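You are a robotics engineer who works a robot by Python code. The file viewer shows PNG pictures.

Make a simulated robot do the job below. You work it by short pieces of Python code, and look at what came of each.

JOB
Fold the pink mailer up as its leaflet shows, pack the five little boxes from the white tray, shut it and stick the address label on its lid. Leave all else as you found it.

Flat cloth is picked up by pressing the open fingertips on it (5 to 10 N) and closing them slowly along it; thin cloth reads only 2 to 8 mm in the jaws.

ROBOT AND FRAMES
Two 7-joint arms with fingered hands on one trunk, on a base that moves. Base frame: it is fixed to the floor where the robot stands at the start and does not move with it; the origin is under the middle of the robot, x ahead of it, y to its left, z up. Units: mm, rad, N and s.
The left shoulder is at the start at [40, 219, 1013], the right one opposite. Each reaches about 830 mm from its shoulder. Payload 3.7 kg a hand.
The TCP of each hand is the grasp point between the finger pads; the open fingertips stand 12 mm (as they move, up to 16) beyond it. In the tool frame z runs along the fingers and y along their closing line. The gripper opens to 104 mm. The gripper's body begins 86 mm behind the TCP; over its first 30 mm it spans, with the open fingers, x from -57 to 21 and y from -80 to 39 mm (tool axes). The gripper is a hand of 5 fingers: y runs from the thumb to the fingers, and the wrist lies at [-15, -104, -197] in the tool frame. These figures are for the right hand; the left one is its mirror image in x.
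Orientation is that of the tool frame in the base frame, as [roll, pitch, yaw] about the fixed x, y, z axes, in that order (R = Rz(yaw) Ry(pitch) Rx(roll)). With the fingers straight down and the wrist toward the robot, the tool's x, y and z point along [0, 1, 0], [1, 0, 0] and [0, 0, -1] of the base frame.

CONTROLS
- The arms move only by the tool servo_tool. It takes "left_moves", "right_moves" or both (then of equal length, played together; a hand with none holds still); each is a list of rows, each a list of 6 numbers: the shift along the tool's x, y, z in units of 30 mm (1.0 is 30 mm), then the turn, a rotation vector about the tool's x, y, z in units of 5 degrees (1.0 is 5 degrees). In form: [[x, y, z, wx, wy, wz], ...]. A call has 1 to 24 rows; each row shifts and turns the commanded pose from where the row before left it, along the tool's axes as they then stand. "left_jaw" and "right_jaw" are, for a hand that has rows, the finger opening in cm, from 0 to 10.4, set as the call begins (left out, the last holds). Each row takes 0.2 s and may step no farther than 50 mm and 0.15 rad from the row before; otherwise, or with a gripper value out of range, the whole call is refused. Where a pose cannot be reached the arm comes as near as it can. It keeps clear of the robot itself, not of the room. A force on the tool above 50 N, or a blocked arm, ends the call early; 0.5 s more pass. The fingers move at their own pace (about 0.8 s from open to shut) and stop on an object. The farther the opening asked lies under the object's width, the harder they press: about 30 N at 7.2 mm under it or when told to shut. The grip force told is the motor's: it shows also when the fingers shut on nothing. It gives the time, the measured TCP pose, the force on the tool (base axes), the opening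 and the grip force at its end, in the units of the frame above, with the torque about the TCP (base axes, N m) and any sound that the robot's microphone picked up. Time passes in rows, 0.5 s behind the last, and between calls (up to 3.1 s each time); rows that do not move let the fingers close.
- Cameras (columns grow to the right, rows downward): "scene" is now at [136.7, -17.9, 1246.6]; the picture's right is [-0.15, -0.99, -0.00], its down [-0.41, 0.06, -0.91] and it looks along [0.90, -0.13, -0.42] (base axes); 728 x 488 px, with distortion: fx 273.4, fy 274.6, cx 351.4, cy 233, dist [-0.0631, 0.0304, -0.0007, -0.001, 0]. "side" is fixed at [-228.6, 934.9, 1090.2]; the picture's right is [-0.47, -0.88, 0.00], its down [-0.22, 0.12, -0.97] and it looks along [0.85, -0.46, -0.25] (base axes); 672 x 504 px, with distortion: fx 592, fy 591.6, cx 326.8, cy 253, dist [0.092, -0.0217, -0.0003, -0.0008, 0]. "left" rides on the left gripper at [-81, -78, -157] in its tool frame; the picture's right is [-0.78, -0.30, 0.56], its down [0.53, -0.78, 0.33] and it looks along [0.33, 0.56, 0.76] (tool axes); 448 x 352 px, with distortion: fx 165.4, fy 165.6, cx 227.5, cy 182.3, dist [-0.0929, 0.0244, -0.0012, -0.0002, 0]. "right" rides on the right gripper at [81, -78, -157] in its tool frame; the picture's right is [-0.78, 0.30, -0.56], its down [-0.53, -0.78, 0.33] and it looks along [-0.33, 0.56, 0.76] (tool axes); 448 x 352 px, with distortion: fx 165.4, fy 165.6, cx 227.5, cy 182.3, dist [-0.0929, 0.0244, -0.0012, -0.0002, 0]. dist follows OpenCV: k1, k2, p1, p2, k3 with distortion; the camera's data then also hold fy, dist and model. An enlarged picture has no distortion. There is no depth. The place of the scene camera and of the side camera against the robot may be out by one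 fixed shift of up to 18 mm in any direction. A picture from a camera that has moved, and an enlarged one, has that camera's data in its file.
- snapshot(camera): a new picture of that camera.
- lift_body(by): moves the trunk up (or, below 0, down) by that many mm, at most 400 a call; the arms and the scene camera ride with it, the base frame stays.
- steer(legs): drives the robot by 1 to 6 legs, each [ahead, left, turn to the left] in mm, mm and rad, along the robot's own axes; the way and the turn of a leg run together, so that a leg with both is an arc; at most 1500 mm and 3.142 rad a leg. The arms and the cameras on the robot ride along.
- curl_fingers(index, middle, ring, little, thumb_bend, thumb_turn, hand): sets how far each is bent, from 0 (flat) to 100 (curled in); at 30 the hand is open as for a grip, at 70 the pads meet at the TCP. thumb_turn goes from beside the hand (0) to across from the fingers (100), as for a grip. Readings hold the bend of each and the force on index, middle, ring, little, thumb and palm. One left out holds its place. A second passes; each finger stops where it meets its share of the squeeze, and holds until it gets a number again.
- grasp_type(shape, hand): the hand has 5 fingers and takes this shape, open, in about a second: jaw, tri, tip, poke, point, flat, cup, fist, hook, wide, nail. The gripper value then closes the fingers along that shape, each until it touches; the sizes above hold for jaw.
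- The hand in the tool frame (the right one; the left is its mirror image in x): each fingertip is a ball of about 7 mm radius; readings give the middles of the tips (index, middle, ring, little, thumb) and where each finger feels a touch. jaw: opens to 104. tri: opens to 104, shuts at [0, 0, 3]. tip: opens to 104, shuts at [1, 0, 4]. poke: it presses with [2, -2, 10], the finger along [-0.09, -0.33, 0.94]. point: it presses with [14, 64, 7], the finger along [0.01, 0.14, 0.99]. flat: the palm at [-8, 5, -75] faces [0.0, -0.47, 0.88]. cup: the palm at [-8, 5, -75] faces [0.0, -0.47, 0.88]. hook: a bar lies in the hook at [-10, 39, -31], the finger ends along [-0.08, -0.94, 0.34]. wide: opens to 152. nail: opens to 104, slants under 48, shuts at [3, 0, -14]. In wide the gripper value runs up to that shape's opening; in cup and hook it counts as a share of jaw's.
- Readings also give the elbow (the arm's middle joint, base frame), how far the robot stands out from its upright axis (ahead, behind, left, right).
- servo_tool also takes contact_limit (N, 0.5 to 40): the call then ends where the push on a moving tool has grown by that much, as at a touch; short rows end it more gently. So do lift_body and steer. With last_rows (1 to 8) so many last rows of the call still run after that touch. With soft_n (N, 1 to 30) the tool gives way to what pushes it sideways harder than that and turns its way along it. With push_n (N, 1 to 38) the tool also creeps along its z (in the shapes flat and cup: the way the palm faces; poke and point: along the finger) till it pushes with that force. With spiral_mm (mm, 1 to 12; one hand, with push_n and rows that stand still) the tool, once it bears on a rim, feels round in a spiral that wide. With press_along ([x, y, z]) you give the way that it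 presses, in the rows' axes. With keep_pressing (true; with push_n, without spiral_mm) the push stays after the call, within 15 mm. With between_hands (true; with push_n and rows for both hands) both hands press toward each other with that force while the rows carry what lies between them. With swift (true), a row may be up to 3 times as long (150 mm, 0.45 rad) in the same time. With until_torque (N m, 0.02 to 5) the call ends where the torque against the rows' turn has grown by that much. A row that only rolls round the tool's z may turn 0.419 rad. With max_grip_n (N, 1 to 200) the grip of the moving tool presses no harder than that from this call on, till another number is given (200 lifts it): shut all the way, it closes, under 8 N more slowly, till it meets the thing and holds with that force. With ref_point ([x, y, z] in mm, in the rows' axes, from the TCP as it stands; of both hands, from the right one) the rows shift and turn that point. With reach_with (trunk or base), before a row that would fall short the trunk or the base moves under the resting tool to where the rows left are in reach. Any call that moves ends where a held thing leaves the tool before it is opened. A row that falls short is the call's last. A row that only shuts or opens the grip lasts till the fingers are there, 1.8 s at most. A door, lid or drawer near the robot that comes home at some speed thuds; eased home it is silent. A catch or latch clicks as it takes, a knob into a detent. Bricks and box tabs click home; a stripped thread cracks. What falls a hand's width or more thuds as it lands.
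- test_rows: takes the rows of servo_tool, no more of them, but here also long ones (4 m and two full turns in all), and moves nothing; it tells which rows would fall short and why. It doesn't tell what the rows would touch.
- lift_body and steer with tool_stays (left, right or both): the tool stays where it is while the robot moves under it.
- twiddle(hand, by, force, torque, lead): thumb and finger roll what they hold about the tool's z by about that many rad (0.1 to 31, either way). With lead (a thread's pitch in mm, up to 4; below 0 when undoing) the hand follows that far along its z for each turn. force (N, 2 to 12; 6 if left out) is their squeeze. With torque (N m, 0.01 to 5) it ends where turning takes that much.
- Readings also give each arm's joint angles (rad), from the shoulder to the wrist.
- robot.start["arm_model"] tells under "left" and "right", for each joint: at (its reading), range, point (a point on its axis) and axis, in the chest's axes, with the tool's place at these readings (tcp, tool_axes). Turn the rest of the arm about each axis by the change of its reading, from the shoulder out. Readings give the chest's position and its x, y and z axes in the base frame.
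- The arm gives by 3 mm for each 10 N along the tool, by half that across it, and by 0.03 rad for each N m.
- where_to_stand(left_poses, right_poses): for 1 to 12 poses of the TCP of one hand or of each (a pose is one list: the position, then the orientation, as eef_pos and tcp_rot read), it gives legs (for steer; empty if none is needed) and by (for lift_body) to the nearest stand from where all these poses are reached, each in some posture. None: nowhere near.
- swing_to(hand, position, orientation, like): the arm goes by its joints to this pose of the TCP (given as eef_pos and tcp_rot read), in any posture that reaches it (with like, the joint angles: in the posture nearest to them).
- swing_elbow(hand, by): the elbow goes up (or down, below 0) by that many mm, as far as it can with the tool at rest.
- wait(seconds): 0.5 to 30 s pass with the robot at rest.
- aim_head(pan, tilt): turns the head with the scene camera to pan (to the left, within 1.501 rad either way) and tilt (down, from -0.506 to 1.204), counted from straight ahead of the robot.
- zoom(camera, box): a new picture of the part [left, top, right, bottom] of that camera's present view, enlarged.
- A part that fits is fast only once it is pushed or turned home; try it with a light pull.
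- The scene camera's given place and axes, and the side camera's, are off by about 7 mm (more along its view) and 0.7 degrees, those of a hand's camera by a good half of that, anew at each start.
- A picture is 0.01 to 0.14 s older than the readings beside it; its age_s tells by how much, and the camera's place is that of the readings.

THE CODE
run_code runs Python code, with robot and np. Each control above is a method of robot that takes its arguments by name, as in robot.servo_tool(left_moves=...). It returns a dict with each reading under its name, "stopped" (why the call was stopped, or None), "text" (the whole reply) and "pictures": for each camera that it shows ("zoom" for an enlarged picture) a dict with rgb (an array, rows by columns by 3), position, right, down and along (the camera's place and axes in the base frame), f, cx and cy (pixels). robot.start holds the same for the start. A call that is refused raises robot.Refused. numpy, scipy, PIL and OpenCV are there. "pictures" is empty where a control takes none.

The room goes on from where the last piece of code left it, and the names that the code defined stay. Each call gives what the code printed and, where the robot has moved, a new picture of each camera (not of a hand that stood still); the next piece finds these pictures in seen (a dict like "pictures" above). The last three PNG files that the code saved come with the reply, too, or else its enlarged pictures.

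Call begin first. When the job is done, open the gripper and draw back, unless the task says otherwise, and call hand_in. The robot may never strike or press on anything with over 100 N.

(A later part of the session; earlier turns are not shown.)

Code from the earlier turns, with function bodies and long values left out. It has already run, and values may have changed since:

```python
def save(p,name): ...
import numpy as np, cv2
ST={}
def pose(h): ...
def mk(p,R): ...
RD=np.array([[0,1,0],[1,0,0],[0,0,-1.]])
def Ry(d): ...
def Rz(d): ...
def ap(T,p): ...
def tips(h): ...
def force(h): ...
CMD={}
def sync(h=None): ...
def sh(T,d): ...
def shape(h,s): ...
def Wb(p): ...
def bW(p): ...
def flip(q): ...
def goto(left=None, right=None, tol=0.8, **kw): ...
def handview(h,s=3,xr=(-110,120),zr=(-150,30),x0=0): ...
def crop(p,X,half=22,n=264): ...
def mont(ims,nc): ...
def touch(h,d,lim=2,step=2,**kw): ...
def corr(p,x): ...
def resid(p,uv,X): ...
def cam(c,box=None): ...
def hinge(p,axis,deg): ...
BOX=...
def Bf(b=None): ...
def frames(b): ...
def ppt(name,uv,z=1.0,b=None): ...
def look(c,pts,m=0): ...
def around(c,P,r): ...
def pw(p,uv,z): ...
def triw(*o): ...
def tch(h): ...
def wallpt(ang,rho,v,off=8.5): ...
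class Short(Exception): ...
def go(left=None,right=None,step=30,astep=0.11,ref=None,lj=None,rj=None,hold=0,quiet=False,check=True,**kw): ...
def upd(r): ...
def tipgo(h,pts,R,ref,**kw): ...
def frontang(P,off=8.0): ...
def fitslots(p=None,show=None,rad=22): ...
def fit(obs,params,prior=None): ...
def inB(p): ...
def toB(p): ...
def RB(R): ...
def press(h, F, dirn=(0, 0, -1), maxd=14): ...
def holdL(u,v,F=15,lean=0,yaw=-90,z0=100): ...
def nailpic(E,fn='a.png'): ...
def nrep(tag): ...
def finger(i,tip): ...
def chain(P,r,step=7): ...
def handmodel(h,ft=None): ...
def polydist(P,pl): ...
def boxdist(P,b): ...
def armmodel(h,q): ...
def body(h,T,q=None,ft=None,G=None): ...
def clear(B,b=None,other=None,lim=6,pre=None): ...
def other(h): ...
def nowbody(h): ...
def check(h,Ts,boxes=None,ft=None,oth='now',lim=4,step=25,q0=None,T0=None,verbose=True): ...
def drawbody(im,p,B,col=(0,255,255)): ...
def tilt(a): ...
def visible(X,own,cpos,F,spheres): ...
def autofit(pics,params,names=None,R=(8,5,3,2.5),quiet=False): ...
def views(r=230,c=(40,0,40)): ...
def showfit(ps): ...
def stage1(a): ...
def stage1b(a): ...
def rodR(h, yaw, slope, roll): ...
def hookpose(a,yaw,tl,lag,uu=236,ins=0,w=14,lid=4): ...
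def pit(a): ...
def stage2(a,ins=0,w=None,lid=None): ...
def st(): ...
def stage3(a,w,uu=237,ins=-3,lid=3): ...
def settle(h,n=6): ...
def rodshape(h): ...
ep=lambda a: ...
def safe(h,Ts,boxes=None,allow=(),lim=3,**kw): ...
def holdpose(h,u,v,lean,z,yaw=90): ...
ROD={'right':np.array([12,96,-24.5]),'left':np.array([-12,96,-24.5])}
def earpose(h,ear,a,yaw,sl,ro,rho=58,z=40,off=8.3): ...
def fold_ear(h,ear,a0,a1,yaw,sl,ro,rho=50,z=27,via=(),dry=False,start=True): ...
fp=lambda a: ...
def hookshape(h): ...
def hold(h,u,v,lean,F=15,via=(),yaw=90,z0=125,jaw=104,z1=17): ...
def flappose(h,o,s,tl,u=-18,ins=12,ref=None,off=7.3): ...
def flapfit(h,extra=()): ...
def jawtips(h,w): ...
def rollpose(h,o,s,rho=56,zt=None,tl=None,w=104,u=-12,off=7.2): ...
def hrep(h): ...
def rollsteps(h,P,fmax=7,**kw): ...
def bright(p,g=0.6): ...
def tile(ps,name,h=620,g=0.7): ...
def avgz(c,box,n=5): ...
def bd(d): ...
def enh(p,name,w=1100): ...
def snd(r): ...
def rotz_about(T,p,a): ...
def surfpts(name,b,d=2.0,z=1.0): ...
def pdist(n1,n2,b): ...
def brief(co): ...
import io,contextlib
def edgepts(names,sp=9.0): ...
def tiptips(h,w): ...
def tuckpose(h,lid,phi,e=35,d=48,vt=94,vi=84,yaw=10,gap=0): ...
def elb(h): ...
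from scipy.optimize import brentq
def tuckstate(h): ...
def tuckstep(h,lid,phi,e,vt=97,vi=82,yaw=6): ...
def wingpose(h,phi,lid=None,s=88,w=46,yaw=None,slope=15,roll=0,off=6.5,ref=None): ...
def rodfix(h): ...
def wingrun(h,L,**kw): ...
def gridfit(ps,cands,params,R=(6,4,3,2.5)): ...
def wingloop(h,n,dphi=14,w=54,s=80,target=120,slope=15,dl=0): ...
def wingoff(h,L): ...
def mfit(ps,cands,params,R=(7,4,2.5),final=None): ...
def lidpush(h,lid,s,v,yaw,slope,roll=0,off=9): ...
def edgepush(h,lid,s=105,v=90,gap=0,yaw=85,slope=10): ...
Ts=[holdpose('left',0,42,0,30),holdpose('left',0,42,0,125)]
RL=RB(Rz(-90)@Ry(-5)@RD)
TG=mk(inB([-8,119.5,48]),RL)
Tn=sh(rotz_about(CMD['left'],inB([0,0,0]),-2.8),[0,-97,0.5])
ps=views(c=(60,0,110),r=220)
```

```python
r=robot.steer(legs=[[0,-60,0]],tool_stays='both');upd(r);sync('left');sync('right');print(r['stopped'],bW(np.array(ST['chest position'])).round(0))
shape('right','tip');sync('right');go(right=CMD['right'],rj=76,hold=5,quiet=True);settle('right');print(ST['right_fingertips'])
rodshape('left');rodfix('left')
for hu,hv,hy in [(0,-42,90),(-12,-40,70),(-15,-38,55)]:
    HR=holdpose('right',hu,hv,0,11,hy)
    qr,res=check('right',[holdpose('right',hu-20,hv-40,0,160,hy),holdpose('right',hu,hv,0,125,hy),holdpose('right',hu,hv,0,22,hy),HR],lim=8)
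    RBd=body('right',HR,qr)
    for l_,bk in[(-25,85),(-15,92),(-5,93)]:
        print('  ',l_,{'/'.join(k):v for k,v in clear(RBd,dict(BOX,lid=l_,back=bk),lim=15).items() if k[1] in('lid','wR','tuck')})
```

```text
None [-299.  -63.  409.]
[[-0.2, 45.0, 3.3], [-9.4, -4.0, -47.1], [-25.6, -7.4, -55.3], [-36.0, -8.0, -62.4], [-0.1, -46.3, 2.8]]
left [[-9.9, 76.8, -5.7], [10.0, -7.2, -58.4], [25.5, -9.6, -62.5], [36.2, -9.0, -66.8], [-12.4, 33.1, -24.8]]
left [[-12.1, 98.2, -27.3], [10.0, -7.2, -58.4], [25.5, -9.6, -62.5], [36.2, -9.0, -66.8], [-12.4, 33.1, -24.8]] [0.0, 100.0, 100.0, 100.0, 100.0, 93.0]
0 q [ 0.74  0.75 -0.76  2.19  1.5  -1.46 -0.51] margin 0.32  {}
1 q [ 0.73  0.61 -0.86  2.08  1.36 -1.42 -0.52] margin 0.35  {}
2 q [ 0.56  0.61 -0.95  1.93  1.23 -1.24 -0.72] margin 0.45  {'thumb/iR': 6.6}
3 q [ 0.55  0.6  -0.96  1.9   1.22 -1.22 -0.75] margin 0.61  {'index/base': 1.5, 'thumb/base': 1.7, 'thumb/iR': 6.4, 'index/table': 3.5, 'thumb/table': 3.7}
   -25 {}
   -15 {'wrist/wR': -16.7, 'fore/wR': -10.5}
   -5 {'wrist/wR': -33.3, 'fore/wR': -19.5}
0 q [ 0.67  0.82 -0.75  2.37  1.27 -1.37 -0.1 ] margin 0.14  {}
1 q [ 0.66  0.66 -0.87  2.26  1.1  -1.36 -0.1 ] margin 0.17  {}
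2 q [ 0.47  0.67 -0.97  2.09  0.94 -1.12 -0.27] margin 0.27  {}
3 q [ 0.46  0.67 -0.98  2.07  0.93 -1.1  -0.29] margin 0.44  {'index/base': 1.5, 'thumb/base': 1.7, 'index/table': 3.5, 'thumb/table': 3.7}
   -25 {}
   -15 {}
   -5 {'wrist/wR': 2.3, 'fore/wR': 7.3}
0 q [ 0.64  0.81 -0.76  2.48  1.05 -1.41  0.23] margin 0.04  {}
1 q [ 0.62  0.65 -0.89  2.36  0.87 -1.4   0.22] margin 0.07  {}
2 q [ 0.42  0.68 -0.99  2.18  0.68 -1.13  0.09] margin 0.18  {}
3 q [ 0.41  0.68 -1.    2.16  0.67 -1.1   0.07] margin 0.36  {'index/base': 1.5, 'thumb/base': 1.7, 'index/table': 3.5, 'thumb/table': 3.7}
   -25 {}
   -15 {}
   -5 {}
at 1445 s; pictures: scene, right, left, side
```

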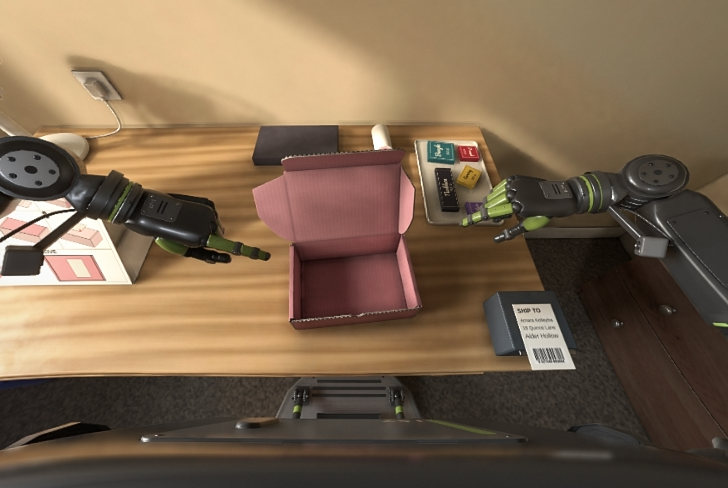

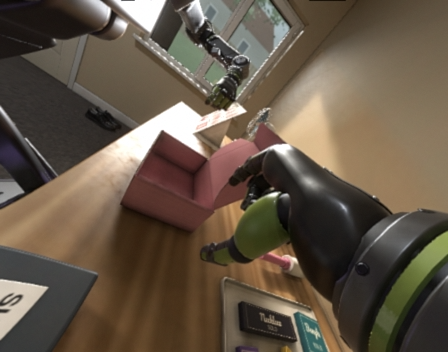

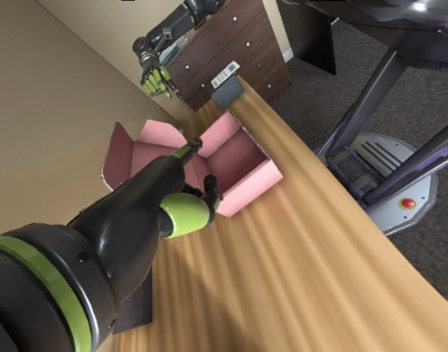

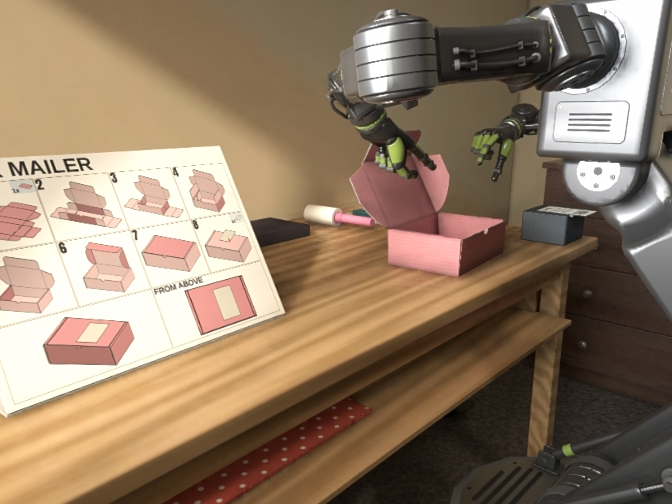

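```python
hold('right',-12,-40,0,F=17,via=[holdpose('right',-32,-80,0,160,70)],yaw=70,jaw=76,z1=22)
ps=views(c=(60,0,110),r=220);autofit(ps,['u','v','yaw','lid','wR','wL','back','tuck'],R=(5,3,2.5))
ROD['left']=np.array([-12.1,97.5,-26.5])
for slope in (15,25):
    qq=np.array(ST['left_joint angles']);Tp=pose('left')
    T0,b=wingpose('left',BOX['wL'],off=28,slope=slope,s=76,w=52)
    L=[(sh(T0,bd([-70,50,60])),b),(sh(T0,bd([0,40,20])),b),(T0,b)]+[wingpose('left',p_,lid=l_,slope=slope,s=76,w=54) for p_,l_ in[(0,-17),(30,-8),(60,-8),(90,-10),(120,-14)]]
    for Tn,b in L:
        qq,res=check('left',[Tn],[b],lim=3,q0=qq,T0=Tp,verbose=False);Tp=Tn
        Bd=body('left',Tn,qq);c=clear(Bd,b,nowbody('right'),lim=50)
        print(slope,round(b['wL']),np.round(qq,2),{'/'.join(k):v for k,v in c.items() if v<12 or k[1] in('leaf','leaftop','table')},res[0] or '')
```

```text
press right 12.3 mm [-1.9 -1.8 16. ] [6.4, 0.0, 0.0, 0.0, 10.1, 0.0] 77.2
fit {'u': 34.1, 'v': -69.5, 'yaw': 6.4, 'lid': -24.4, 'wR': 83.4, 'wL': -2.5, 'back': 85.7, 'tuck': 54.4} n 746 med 0.51
15 -3 [ 0.88  1.29 -1.2   1.55  2.56 -1.15 -1.71] {'wrist/leaftop': -28.0, 'fore/leaftop': -24.4} {('wrist', 'leaftop'): -28.0, ('fore', 'leaftop'): -24.4}
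15 -3 [ 0.94  1.01 -1.22  1.15  2.5  -1.27 -1.76] {'wrist/leaftop': -30.3, 'fore/leaftop': -28.9} {('wrist', 'leaftop'): -31.9, ('fore', 'leaftop'): -30.0}
15 -3 [ 0.92  0.95 -1.24  1.19  2.48 -1.17 -1.74] {'wrist/leaftop': 9.4, 'fore/leaftop': 4.0} {('wrist', 'leaftop'): -10.5, ('fore', 'leaftop'): -12.8}
15 0 [ 0.89  1.07 -1.23  1.38  2.49 -1.11 -1.7 ] {'index/wL': -4.6, 'wrist/leaftop': 9.4, 'fore/leaftop': 6.1} {('wrist', 'leaftop'): 9.4, ('fore', 'leaftop'): 3.3, ('index', 'wL'): -4.6}
15 30 [ 0.79  1.26 -1.22  1.69  2.53 -0.86 -1.66] {'index/wL': -0.1} {('wrist', 'leaftop'): 13.1, ('index', 'wL'): -0.1}
15 60 [ 0.71  1.37 -1.24  1.92  2.55 -0.61 -1.62] {'index/wL': 0.1} {('index', 'wL'): 0.1}
15 90 [ 0.71  1.4  -1.29  2.09  2.46 -0.36 -1.49] {'index/wL': 0.1} {('index', 'wL'): 0.1}
15 120 [ 0.97  1.36 -1.61  2.19  2.02 -0.11 -0.98] {'index/wL': -0.2} {('index', 'wL'): -0.2}
25 -3 [ 0.97  1.32 -1.2   1.65  2.35 -1.14 -1.5 ] {'wrist/leaftop': -4.9, 'fore/leaftop': -1.2} {('wrist', 'leaftop'): -4.9, ('fore', 'leaftop'): -1.2}
25 -3 [ 1.01  1.06 -1.21  1.28  2.3  -1.23 -1.58] {'wrist/leaftop': -14.9, 'fore/leaftop': -18.8} {('wrist', 'leaftop'): -15.4, ('fore', 'leaftop'): -18.8}
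25 -3 [ 0.99  1.   -1.24  1.32  2.27 -1.13 -1.53] {'index/wL': 11.8, 'fore/leaftop': 14.1} {('wrist', 'leaftop'): 5.0, ('fore', 'leaftop'): -2.7}
25 0 [ 0.97  1.11 -1.23  1.49  2.27 -1.09 -1.48] {'index/wL': -5.4} {('fore', 'leaftop'): 13.2, ('index', 'wL'): -5.4}
25 30 [ 0.9   1.3  -1.24  1.79  2.26 -0.87 -1.36] {'index/wL': 0.0} {('index', 'wL'): 0.0}
25 60 [ 0.87  1.4  -1.28  2.01  2.18 -0.65 -1.19] {'index/wL': 0.4} {('index', 'wL'): 0.4}
25 90 [ 0.89  1.42 -1.35  2.17  1.9  -0.47 -0.84] {'index/wL': 0.5} {('index', 'wL'): 0.5}
25 120 [ 0.92  1.37 -1.4   2.27  1.35 -0.39 -0.23] {'index/wL': 0.3} {('index', 'wL'): 0.3}
at 1459 s; pictures: scene, right, side, 2050_zoom.png, 2052_zoom.png
```

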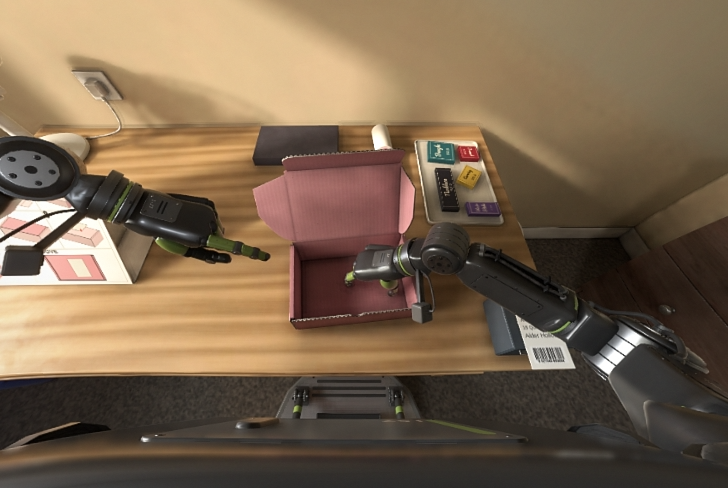

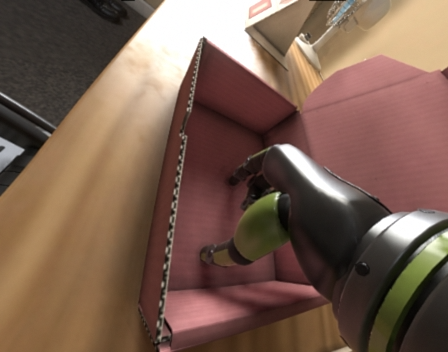

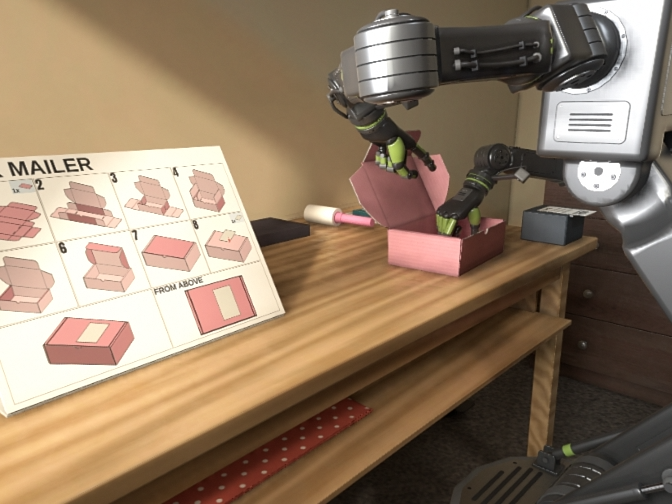

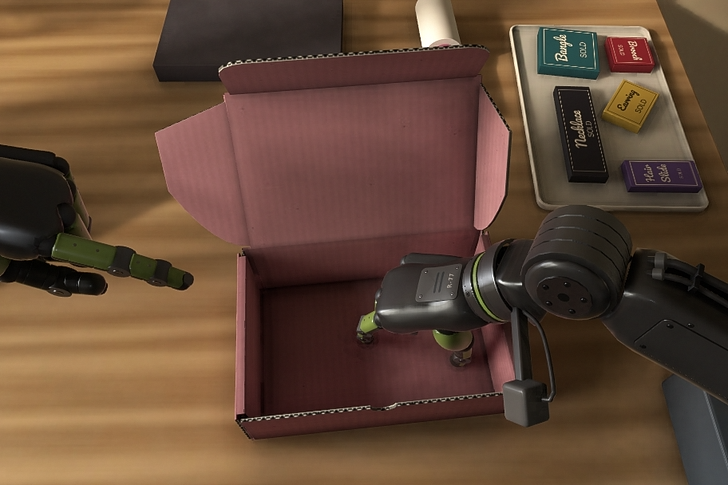

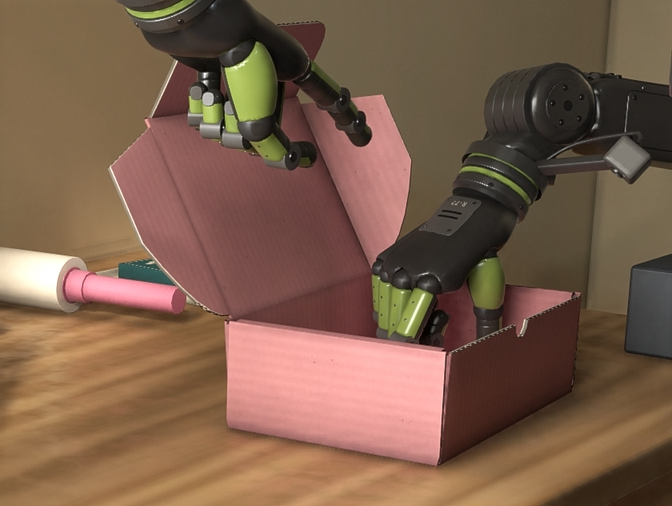

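```python
slope=45
qq=np.array(ST['left_joint angles']);Tp=pose('left')
T0,b=wingpose('left',BOX['wL'],off=40,slope=slope,s=70,w=54)
ax=bd([0,np.cos(np.radians(slope)),np.sin(np.radians(slope))])
L=[(sh(T0,ax*60+bd([-60,0,60])),b),(sh(T0,ax*60+bd([15,0,0])),b),(T0,b)]+[wingpose('left',p_,lid=l_,slope=slope,s=72,w=55) for p_,l_ in[(0,-17),(30,-8),(60,-8),(90,-10),(120,-14)]]
for Tn,b in L:
    qq,res=check('left',[Tn],[b],lim=3,q0=qq,T0=Tp,verbose=False);Tp=Tn
    Bd=body('left',Tn,qq);c=clear(Bd,b,nowbody('right'),lim=70)
    print(slope,round(b['wL']),np.round(qq,2),{'/'.join(k):v for k,v in c.items() if v<12 or k[1] in('leaf','leaftop')},res[0] or '')
```

```text
45 -3 [ 1.23  1.24 -1.16  1.75  1.96 -1.38 -1.04] {} 
45 -3 [ 1.19  1.01 -1.2   1.36  1.9  -1.37 -1.23] {} 
45 -3 [ 1.12  0.97 -1.24  1.46  1.84 -1.23 -1.15] {} 
45 0 [ 1.12  1.09 -1.23  1.66  1.85 -1.22 -1.06] {'index/wL': -8.1} {('index', 'wL'): -8.1}
45 30 [ 1.08  1.25 -1.23  1.93  1.8  -1.1  -0.84] {'index/wL': -1.9} {('index', 'wL'): -1.9}
45 60 [ 1.07  1.32 -1.25  2.12  1.69 -1.   -0.58] {'index/wL': 0.7} {('index', 'wL'): 0.7}
45 90 [ 1.07  1.31 -1.26  2.25  1.51 -0.96 -0.27] {'index/wL': 1.2} {('index', 'wL'): 1.2}
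45 120 [ 1.08  1.22 -1.27  2.31  1.32 -0.99  0.04] {'index/wL': 1.1} {('index', 'wL'): 1.1}
at 1459 s; pictures: none, as the robot has not moved
```

```python
goto(left=[L[0][0],L[1][0]],step=20);goto(left=T0,step=8);hrep('left')
def wingloop2(h,n,dphi=14,w=55,s=72,target=120,slope=45,dl=0,off=6.5):
    nm='wL' if h=='left' else 'wR';sg=1 if h=='left' else -1
    for i in range(n):
        phi=min(BOX[nm]+dphi,target);of=off+max(0,8*(1-phi/35))
        Tn,b=wingpose(h,phi,lid=BOX['lid']-dl,s=s,w=w,slope=slope,off=of,ref=ST[h+'_fingertips'][0])
        r=go(**{h:Tn},step=4,astep=0.04,quiet=True)
        a0,l0=BOX[nm],BOX['lid']
        ps=views(c=(80,sg*30,140),r=190)
        mfit(ps,{nm:[a0+0.3*(phi-a0),phi],'lid':[l0-dl,l0+4]},['lid',nm,'back'],final=['u','v','yaw','lid',nm,'back'])
        loc=ap(np.linalg.inv(frames(BOX)[nm]),tips(h)[0])
        print('     ',np.round([loc[0]-154.3,abs(loc[1])-112,loc[2]],0),r['stopped'],ST[h+'_finger forces'][0],force(h).round(1),snd(r))
        if r['stopped'] or max(ST[h+'_finger forces'])>6 or loc[2]>0 or loc[2]<-24 or BOX[nm]>target-2.5: break
    return ps
ps=wingloop2('left',5,dphi=13);showfit(ps)
```

```text
tips [[157.3, 166.6, 114.9], [182.9, 265.8, 156.5], [159.3, 228.9, 119.9]] ff [0.0, 0.0, 0.0, 0.1, 0.0, 0.0] w 48.6 F [-0.2 -0.2  0.2]
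fit {'u': 34.1, 'v': -69.8, 'yaw': 6.4, 'lid': -18.9, 'wL': 3.5, 'back': 85.9} n 705 med 0.63
      [ 72.  54. -13.] None 0.7 [-0.1  0.   0.4] []
fit {'u': 34.0, 'v': -69.9, 'yaw': 6.4, 'lid': -14.3, 'wL': 7.0, 'back': 85.9} n 697 med 0.65
      [ 75.  53. -11.] None 1.0 [0.7 1.3 0.1] []
fit {'u': 33.8, 'v': -69.8, 'yaw': 6.2, 'lid': -11.5, 'wL': 14.0, 'back': 87.1} n 676 med 0.64
      [74. 51. -8.] None 1.2 [ 1.1 -0.4 -0.1] []
fit {'u': 33.6, 'v': -69.8, 'yaw': 6.4, 'lid': -9.5, 'wL': 16.4, 'back': 90.7} n 642 med 0.65
      [69. 57. -6.] None 1.9 [ 1.8  0.9 -0.6] []
fit {'u': 33.3, 'v': -69.8, 'yaw': 6.5, 'lid': -5.5, 'wL': 22.2, 'back': 91.2} n 668 med 0.67
      [72. 51. -9.] None 2.4 [ 2.2  1.7 -1.4] []
at 1476 s; pictures: scene, left, side, a.png, b.png
```

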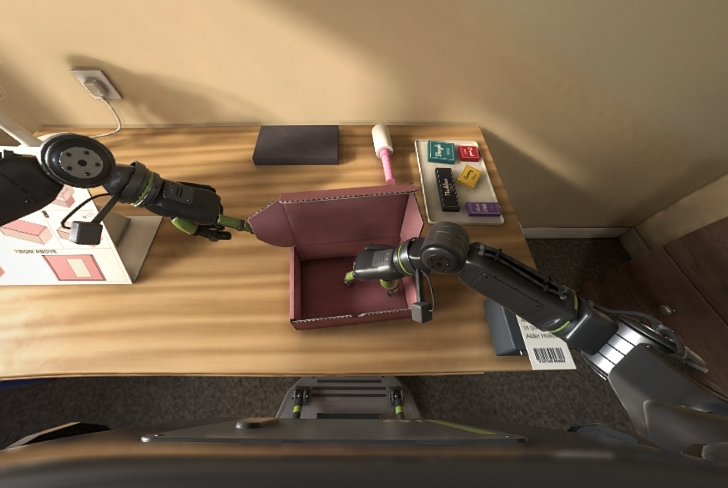

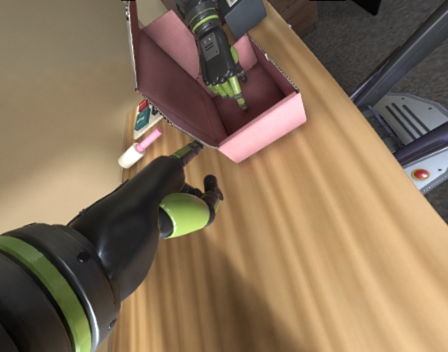

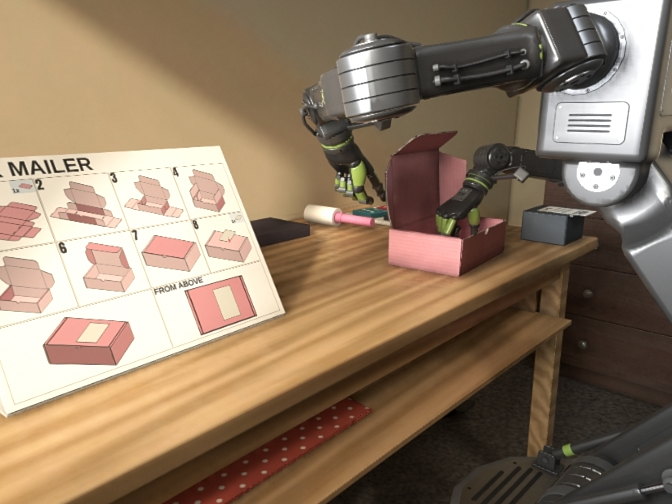

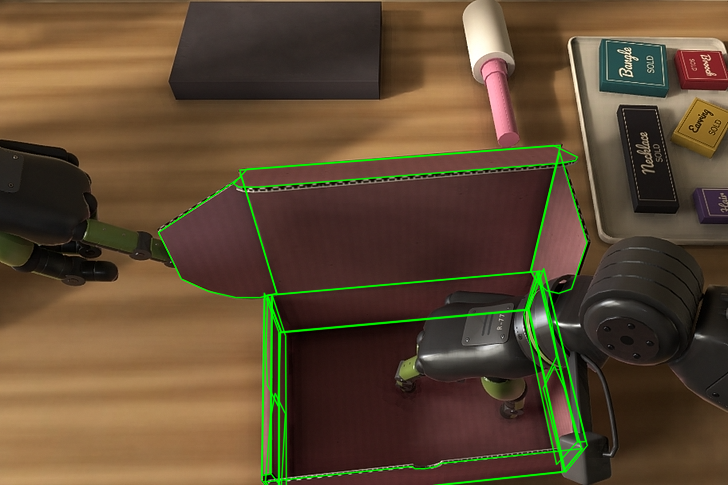

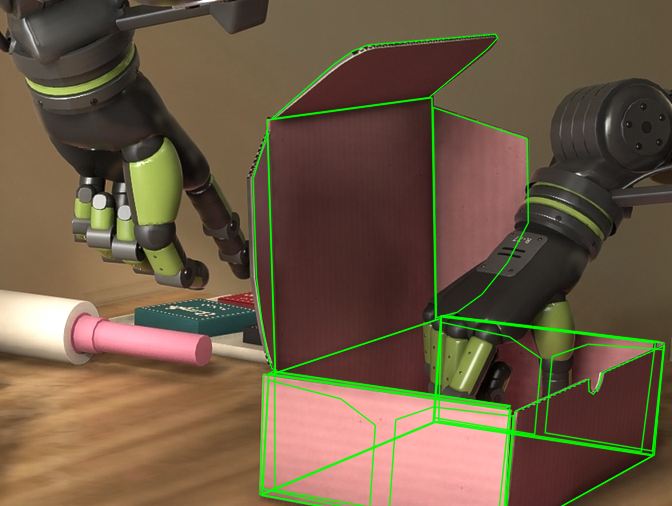

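```python
ps=wingloop2('left',4,dphi=14,s=70,w=56,dl=1);showfit(ps)
```

```text
fit {'u': 33.0, 'v': -69.6, 'yaw': 6.6, 'lid': -0.8, 'wL': 31.0, 'back': 91.1} n 652 med 0.61
      [69. 50. -9.] None 3.0 [4.  0.8 0.7] []
fit {'u': 32.3, 'v': -69.5, 'yaw': 6.9, 'lid': -0.8, 'wL': 29.5, 'back': 91.1} n 631 med 0.54
      [70. 54.  8.] None 2.5 [ 3.2  1.5 -0.2] []
at 1480 s; pictures: scene, left, side, a.png, b.png
```

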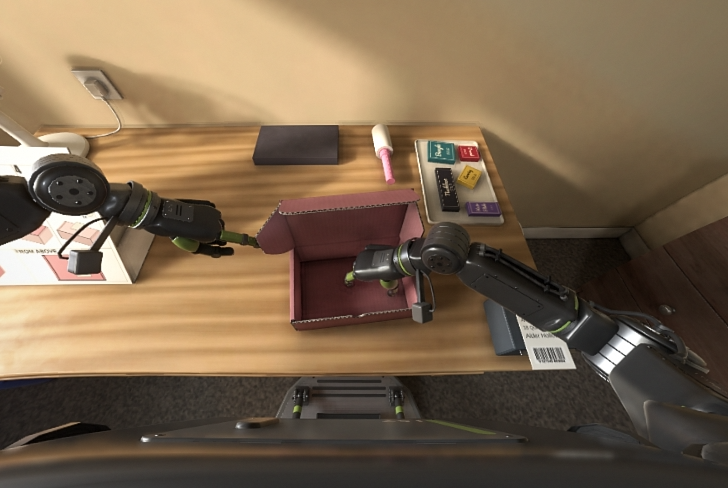

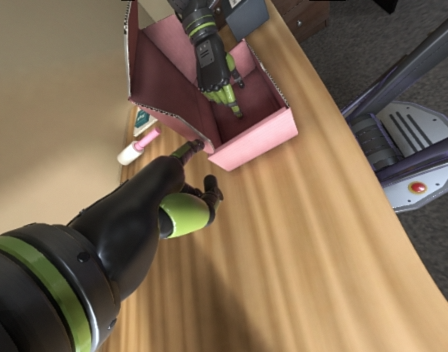

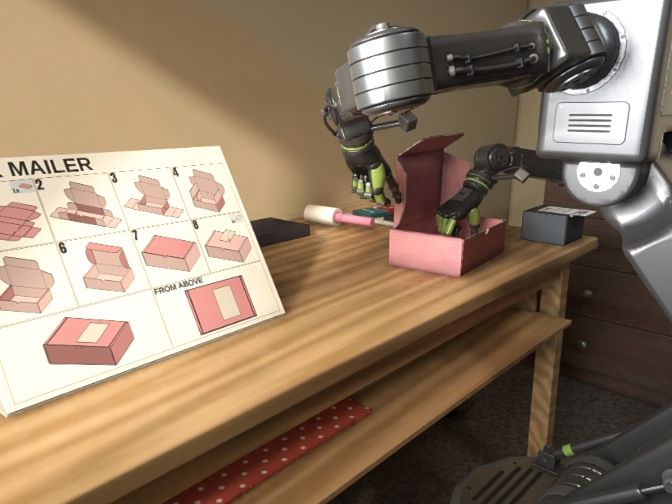

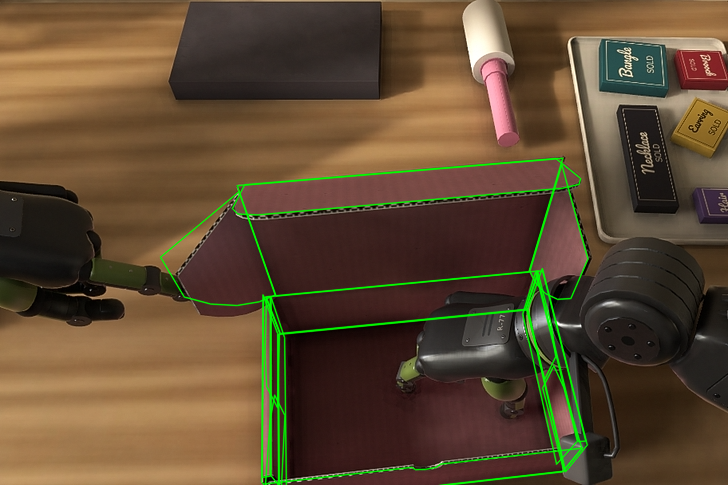

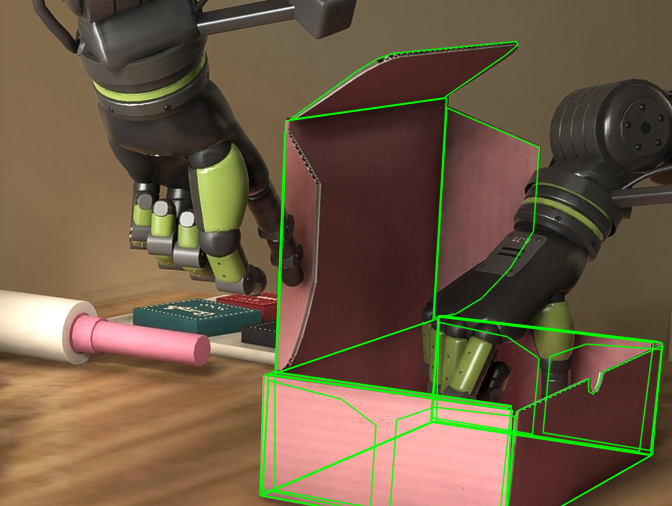

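```python
def wingfromtip(h,off=7.3):
    nm='wL' if h=='left' else 'wR';t=tips(h)[0]
    f=lambda a:ap(np.linalg.inv(frames(dict(BOX,**{nm:a}))[nm]),t)[2]+off
    a0=BOX[nm];return brentq(f,a0-40,a0+45)
def wingloop3(h,n,dphi=14,w=55,s=72,target=120,slope=45,dl=0):
    nm='wL' if h=='left' else 'wR';sg=1 if h=='left' else -1
    for i in range(n):
        phi=min(BOX[nm]+dphi,target)
        Tn,b=wingpose(h,phi,lid=BOX['lid']-dl,s=s,w=w,slope=slope,off=7,ref=ST[h+'_fingertips'][0])
        r=go(**{h:Tn},step=4,astep=0.04,quiet=True)
        ps=views(c=(80,sg*30,140),r=190);l0=BOX['lid']
        with contextlib.redirect_stdout(io.StringIO()):
            BOX[nm]=wingfromtip(h);mfit(ps,{'lid':[l0-dl-1,l0+2]},['lid','back'],final=['u','v','yaw','lid','back'])
            a=BOX[nm]=wingfromtip(h);autofit(ps,[nm],R=(3,2.5))
        loc=ap(np.linalg.inv(frames(BOX)[nm]),tips(h)[0])
        print({k:round(BOX[k],1) for k in('u','v','yaw','back','lid',nm)},round(a,1),np.round([loc[0]-154.3,abs(loc[1])-112,loc[2]],0),r['stopped'],ST[h+'_finger forces'][0],force(h).round(1),snd(r))
        if r['stopped'] or max(ST[h+'_finger forces'])>6 or abs(a-BOX[nm])>6 or BOX[nm]>target-3: break
    return ps
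BOX['wL']=wingfromtip('left');autofit(ps,['wL'],R=(3,2.5))
ps=wingloop3('left',6,dphi=13,s=76,w=53,dl=2,target=112,slope=35);showfit(ps)
```

```text
fit {'wL': 48.5} n 651 med 0.56
{'u': 32.4, 'v': -69.7, 'yaw': 7.0, 'back': 91.2, 'lid': -2.2, 'wL': 61.9} 59.3 [ 75.  52. -10.] None 2.3 [ 1.8  2.7 -0.1] []
{'u': 32.5, 'v': -70.1, 'yaw': 6.8, 'back': 90.9, 'lid': -5.0, 'wL': 76.9} 75.5 [72. 54. -9.] None 2.1 [0.1 2.4 0.1] []
{'u': 32.6, 'v': -70.0, 'yaw': 6.8, 'back': 90.9, 'lid': -8.6, 'wL': 93.4} 91.4 [77. 52. -9.] None 1.8 [0.5 0.8 0.9] []
{'u': 32.4, 'v': -69.5, 'yaw': 6.8, 'back': 92.8, 'lid': -14.1, 'wL': 108.6} 109.7 [75. 56. -6.] None 1.8 [-0.2  1.3  0.3] []
{'u': 32.5, 'v': -69.8, 'yaw': 7.0, 'back': 88.7, 'lid': -11.6, 'wL': 112.5} 111.8 [79. 58. -8.] None 1.9 [-0.5  2.   1. ] []
at 1488 s; pictures: scene, left, side, a.png, b.png
```

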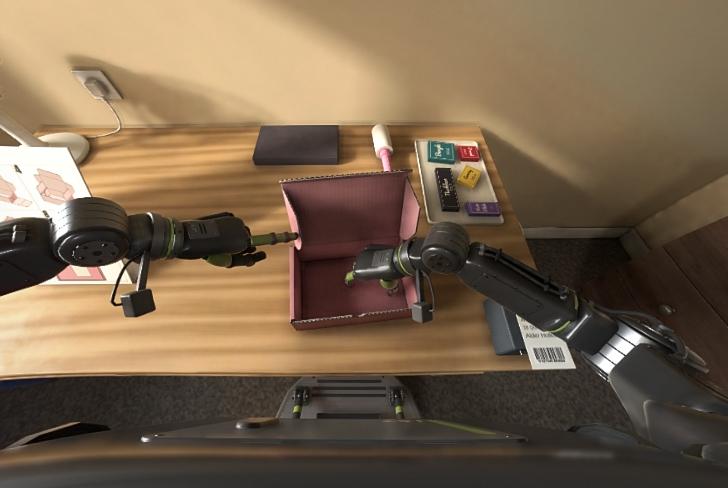

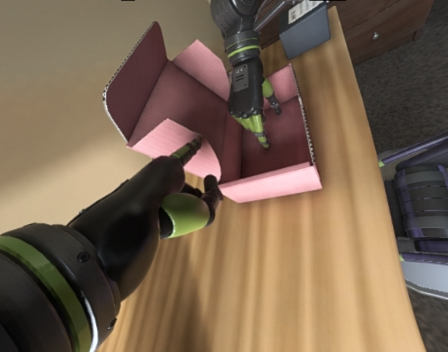

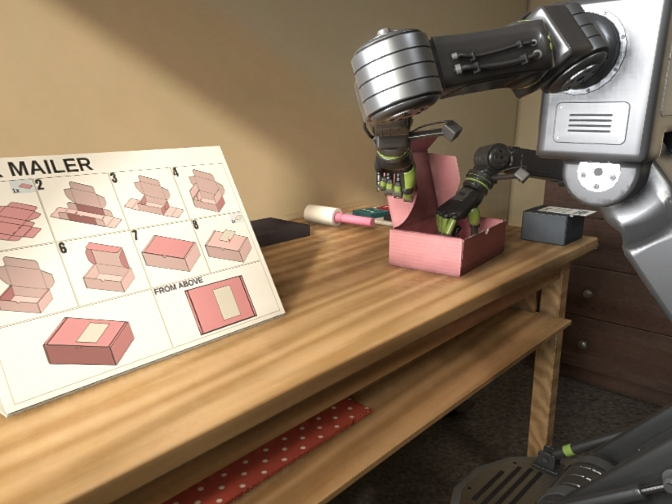

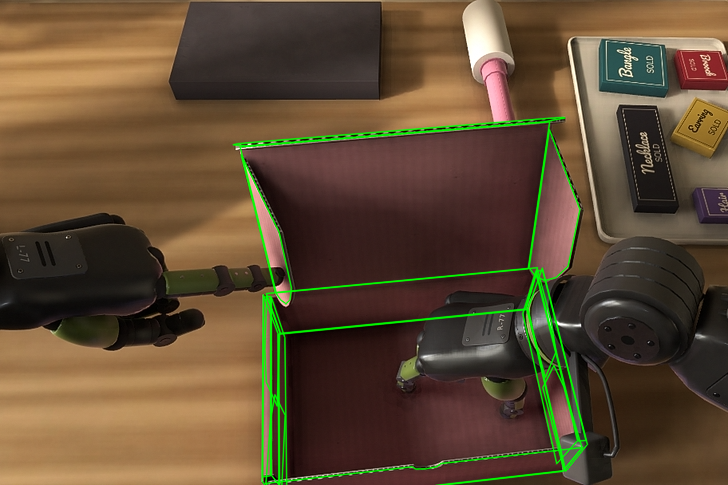

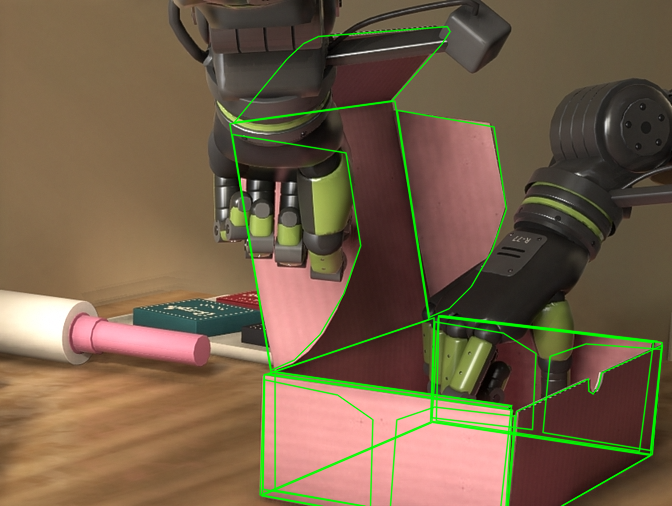

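```python
ps=wingloop3('left',2,dphi=10,s=78,w=52,dl=1,target=123,slope=35)
def wingoff(h,L,slope=35):
    sg=1 if h=='left' else -1;l0=BOX['lid']
    for p_,dl in L:
        Tn,b=wingpose(h,p_,lid=l0-dl,s=80,w=50,slope=slope,ref=ST[h+'_fingertips'][0]);go(**{h:Tn},step=4,astep=0.04,quiet=True);print(p_,ST[h+'_finger forces'][0],end='; ')
    go(**{h:sh(CMD[h],bd([0,sg*15,0]))},step=5,hold=1,quiet=True)
wingoff('left',[(110,0),(98,-1),(86,-2),(74,-2)])
l0=BOX['lid']
ps=views(c=(80,20,140),r=200);mfit(ps,dict(lid=[l0,l0+5],wL=[82,90]),['lid','wL'],final=['u','v','yaw','lid','wR','wL','back','tuck']);showfit(ps)
```

```text
{'u': 32.5, 'v': -69.6, 'yaw': 6.9, 'back': 90.0, 'lid': -15.3, 'wL': 124.1} 124.5 [82. 50. -7.] None 1.6 [-0.8  2.1 -0.9] []
110 0.8; 98 0.9; 86 0.4; 74 0.0; fit {'u': 32.7, 'v': -69.9, 'yaw': 6.8, 'lid': -13.2, 'wR': 83.9, 'wL': 86.5, 'back': 91.1, 'tuck': 54.8} n 681 med 0.57
at 1497 s; pictures: scene, left, side, a.png, b.png
```

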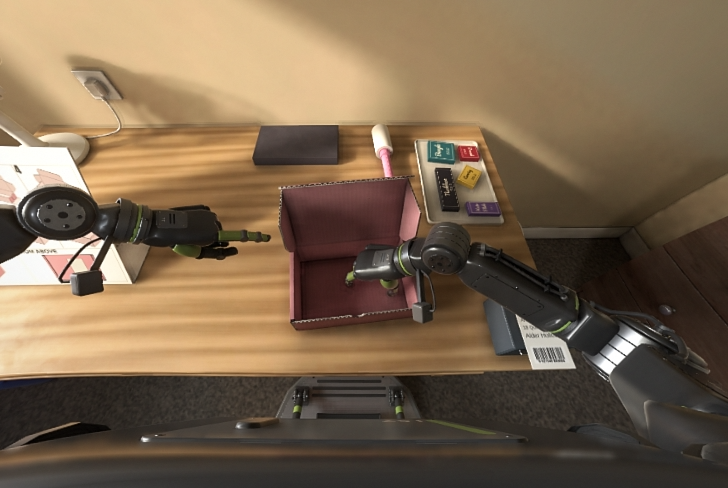

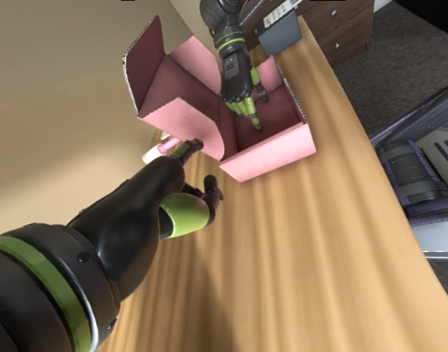

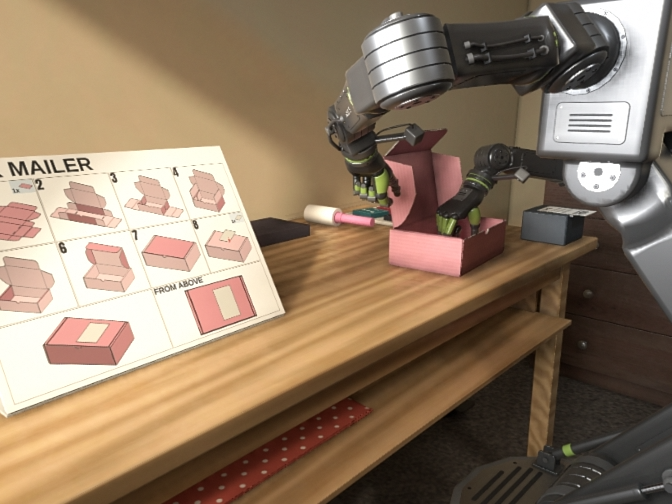

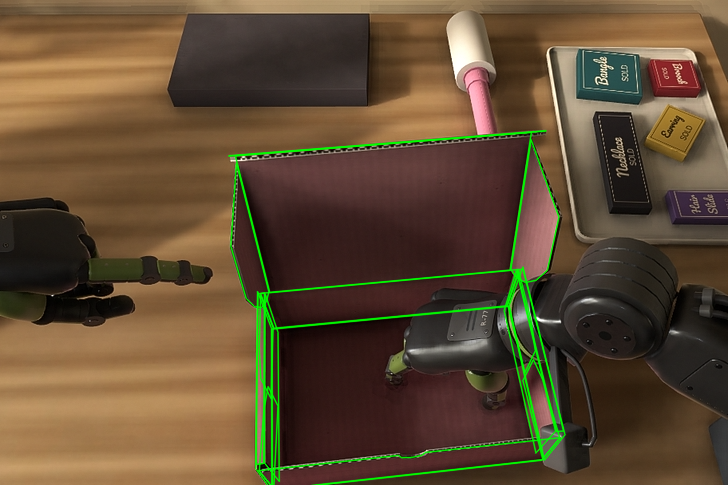

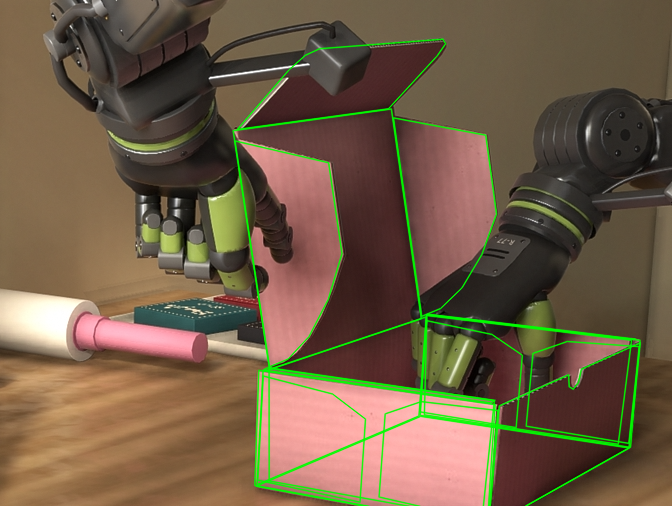

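```python
l0=BOX['lid'];EP=dict(slope=22,s=100,v=92)
Ta,b=edgepush('left',l0,gap=20,**dict(EP,v=150));Tb,b=edgepush('left',l0,gap=18,**EP)
L=[(Ta,b),(Tb,b)]+[edgepush('left',l_,**EP) for l_ in(-20,-30,-40,-50,-58)]
qq=np.array(ST['left_joint angles']);Tp=pose('left')
for Tn,b in L:
    qq,res=check('left',[Tn],[b],lim=3,q0=qq,T0=Tp,verbose=False);Tp=Tn
    Bd=body('left',Tn,qq);c=clear(Bd,b,nowbody('right'),lim=50)
    print(round(b['lid']),np.round(qq,2),{'/'.join(k):v for k,v in c.items() if v<15 or k[1] in('leaf','leaftop','table')})
safe('left',[Ta,Tb])
goto(left=[Ta,Tb],step=10)
for Tn,b in L[2:]:
    r=go(left=Tn,step=5,astep=0.04,quiet=True);BOX.update(b);print(b['lid'],r['stopped'],ST['left_finger forces'],force('left').round(1))
    if r['stopped'] or max(ST['left_finger forces'])>6: break
ps=views(c=(110,0,130),r=210);mfit(ps,dict(lid=[-52,-46,-40],back=[85]),['lid','back'],final=['lid','wL','wR','back','tuck']);showfit(ps)
```

```text
-13 [ 0.8   1.52 -1.21  2.12  2.33 -0.7  -1.36] {}
-13 [ 0.85  1.37 -1.23  2.19  2.06 -0.62 -1.04] {}
-20 [ 0.88  1.3  -1.21  2.08  2.08 -0.69 -1.05] {'index/wL': 6.0}
-30 [ 0.91  1.26 -1.2   2.01  2.1  -0.74 -1.05] {'index/wL': 9.2}
-40 [ 0.94  1.21 -1.19  1.93  2.11 -0.78 -1.07] {'index/wL': 11.5}
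-50 [ 0.95  1.15 -1.18  1.84  2.12 -0.82 -1.09] {'index/wL': 13.4}
-58 [ 0.96  1.11 -1.18  1.76  2.13 -0.85 -1.12] {'index/wL': 14.6}
-20 None [0.6, 0.1, 0.1, 0.0, 0.1, 0.0] [-0.5 -0.5  0.4]
-30 None [0.8, 0.0, 0.0, 0.0, 0.1, 0.1] [ 0.9 -0.2  0.8]
-40 None [1.1, 0.0, 0.1, 0.0, 0.0, 0.0] [-1.3 -0.4  1.9]
-50 None [1.5, 0.0, 0.1, 0.1, 0.1, 0.0] [-1.7 -0.  -0.5]
-58 None [1.3, 0.1, 0.0, 0.0, 0.0, 0.0] [-0.9  0.7  1. ]
fit {'lid': -36.4, 'wL': 74.7, 'wR': 84.7, 'back': 84.9, 'tuck': 54.8} n 674 med 0.57
at 1509 s; pictures: scene, right, left, side, a.png, b.png
```

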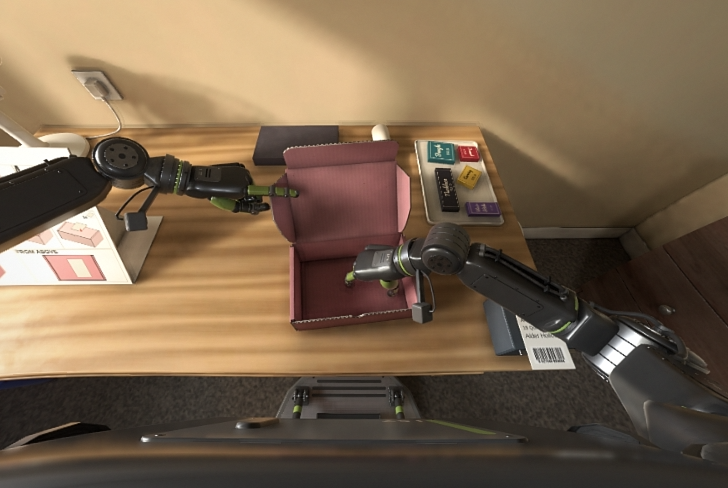

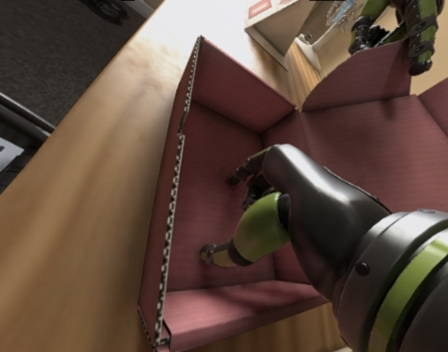

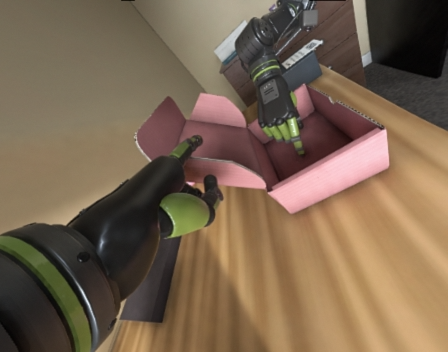

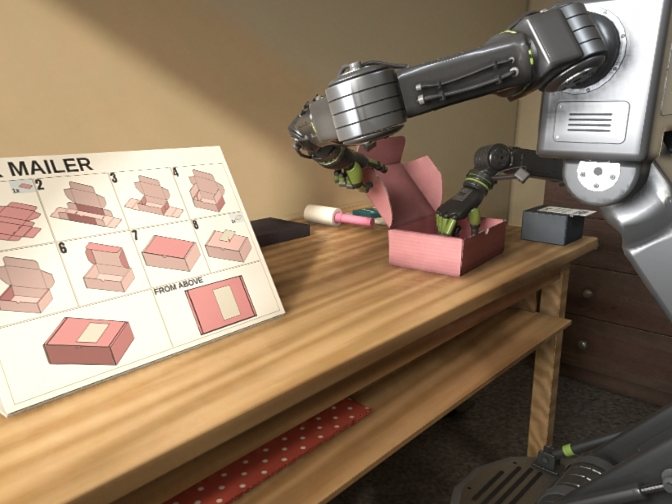

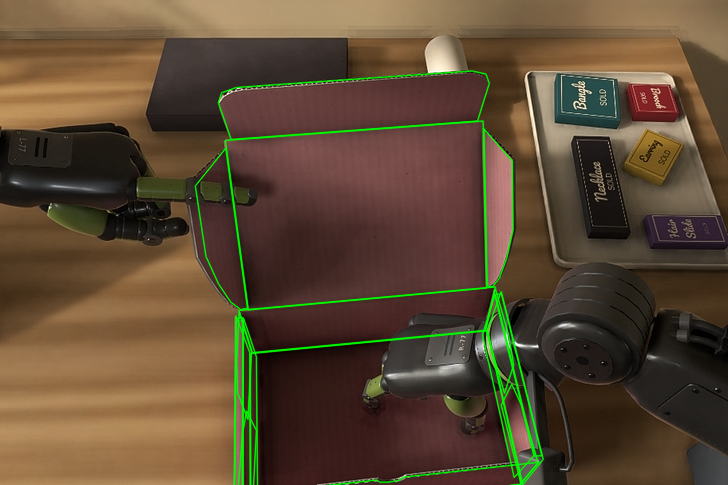

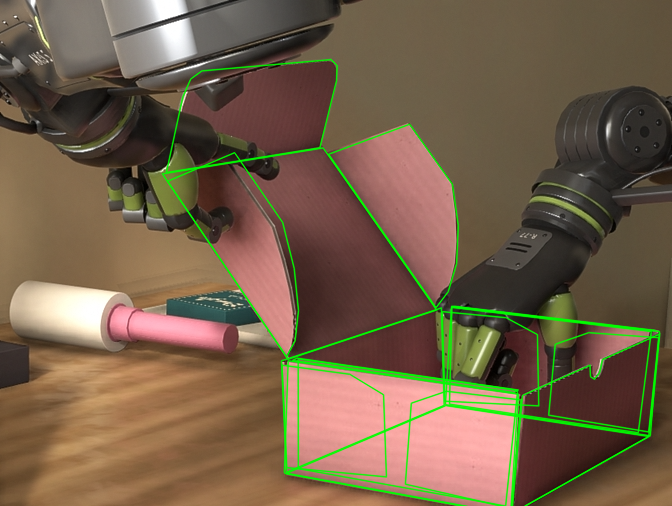

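```python
for l_ in (-46,-34,-22):
    Tn,b=edgepush('left',l_,gap=4,**EP);r=go(left=Tn,step=6,astep=0.04,quiet=True);print(ST['left_finger forces'])
sync('left');goto(left=[sh(CMD['left'],bd([-15,60,15])),sh(CMD['left'],bd([-70,110,60]))],step=15)
r=go(right=sh(CMD['right'],[0,0,22]),step=10,quiet=True);sync('right')
BOX.update(lid=-24,wL=82)
Ts=[holdpose('right',-14,-40,0,125,70),holdpose('right',-30,-230,0,190,80)];safe('right',Ts)
goto(right=Ts,step=15)
ps=views(c=(80,0,130),r=220);mfit(ps,dict(lid=[-27,-21],wL=[76,84]),['lid','wL'],final=['u','v','yaw','lid','wL','wR','back','front','tuck']);showfit(ps)
TR2=around('scene',[370,-360,15],175);save(TR2,'c.png')
```

```text
[0.8, 0.1, 0.0, 0.0, 0.1, 0.0]
[0.3, 0.0, 0.1, 0.1, 0.1, 0.0]
[0.0, 0.1, 0.0, 0.1, 0.0, 0.1]
fit {'u': 32.6, 'v': -69.7, 'yaw': 6.9, 'lid': -18.7, 'wL': 75.8, 'wR': 84.2, 'back': 85.1, 'front': 88.9, 'tuck': 54.6} n 936 med 0.62
at 1526 s; pictures: scene, right, left, side, a.png, b.png, c.png
```

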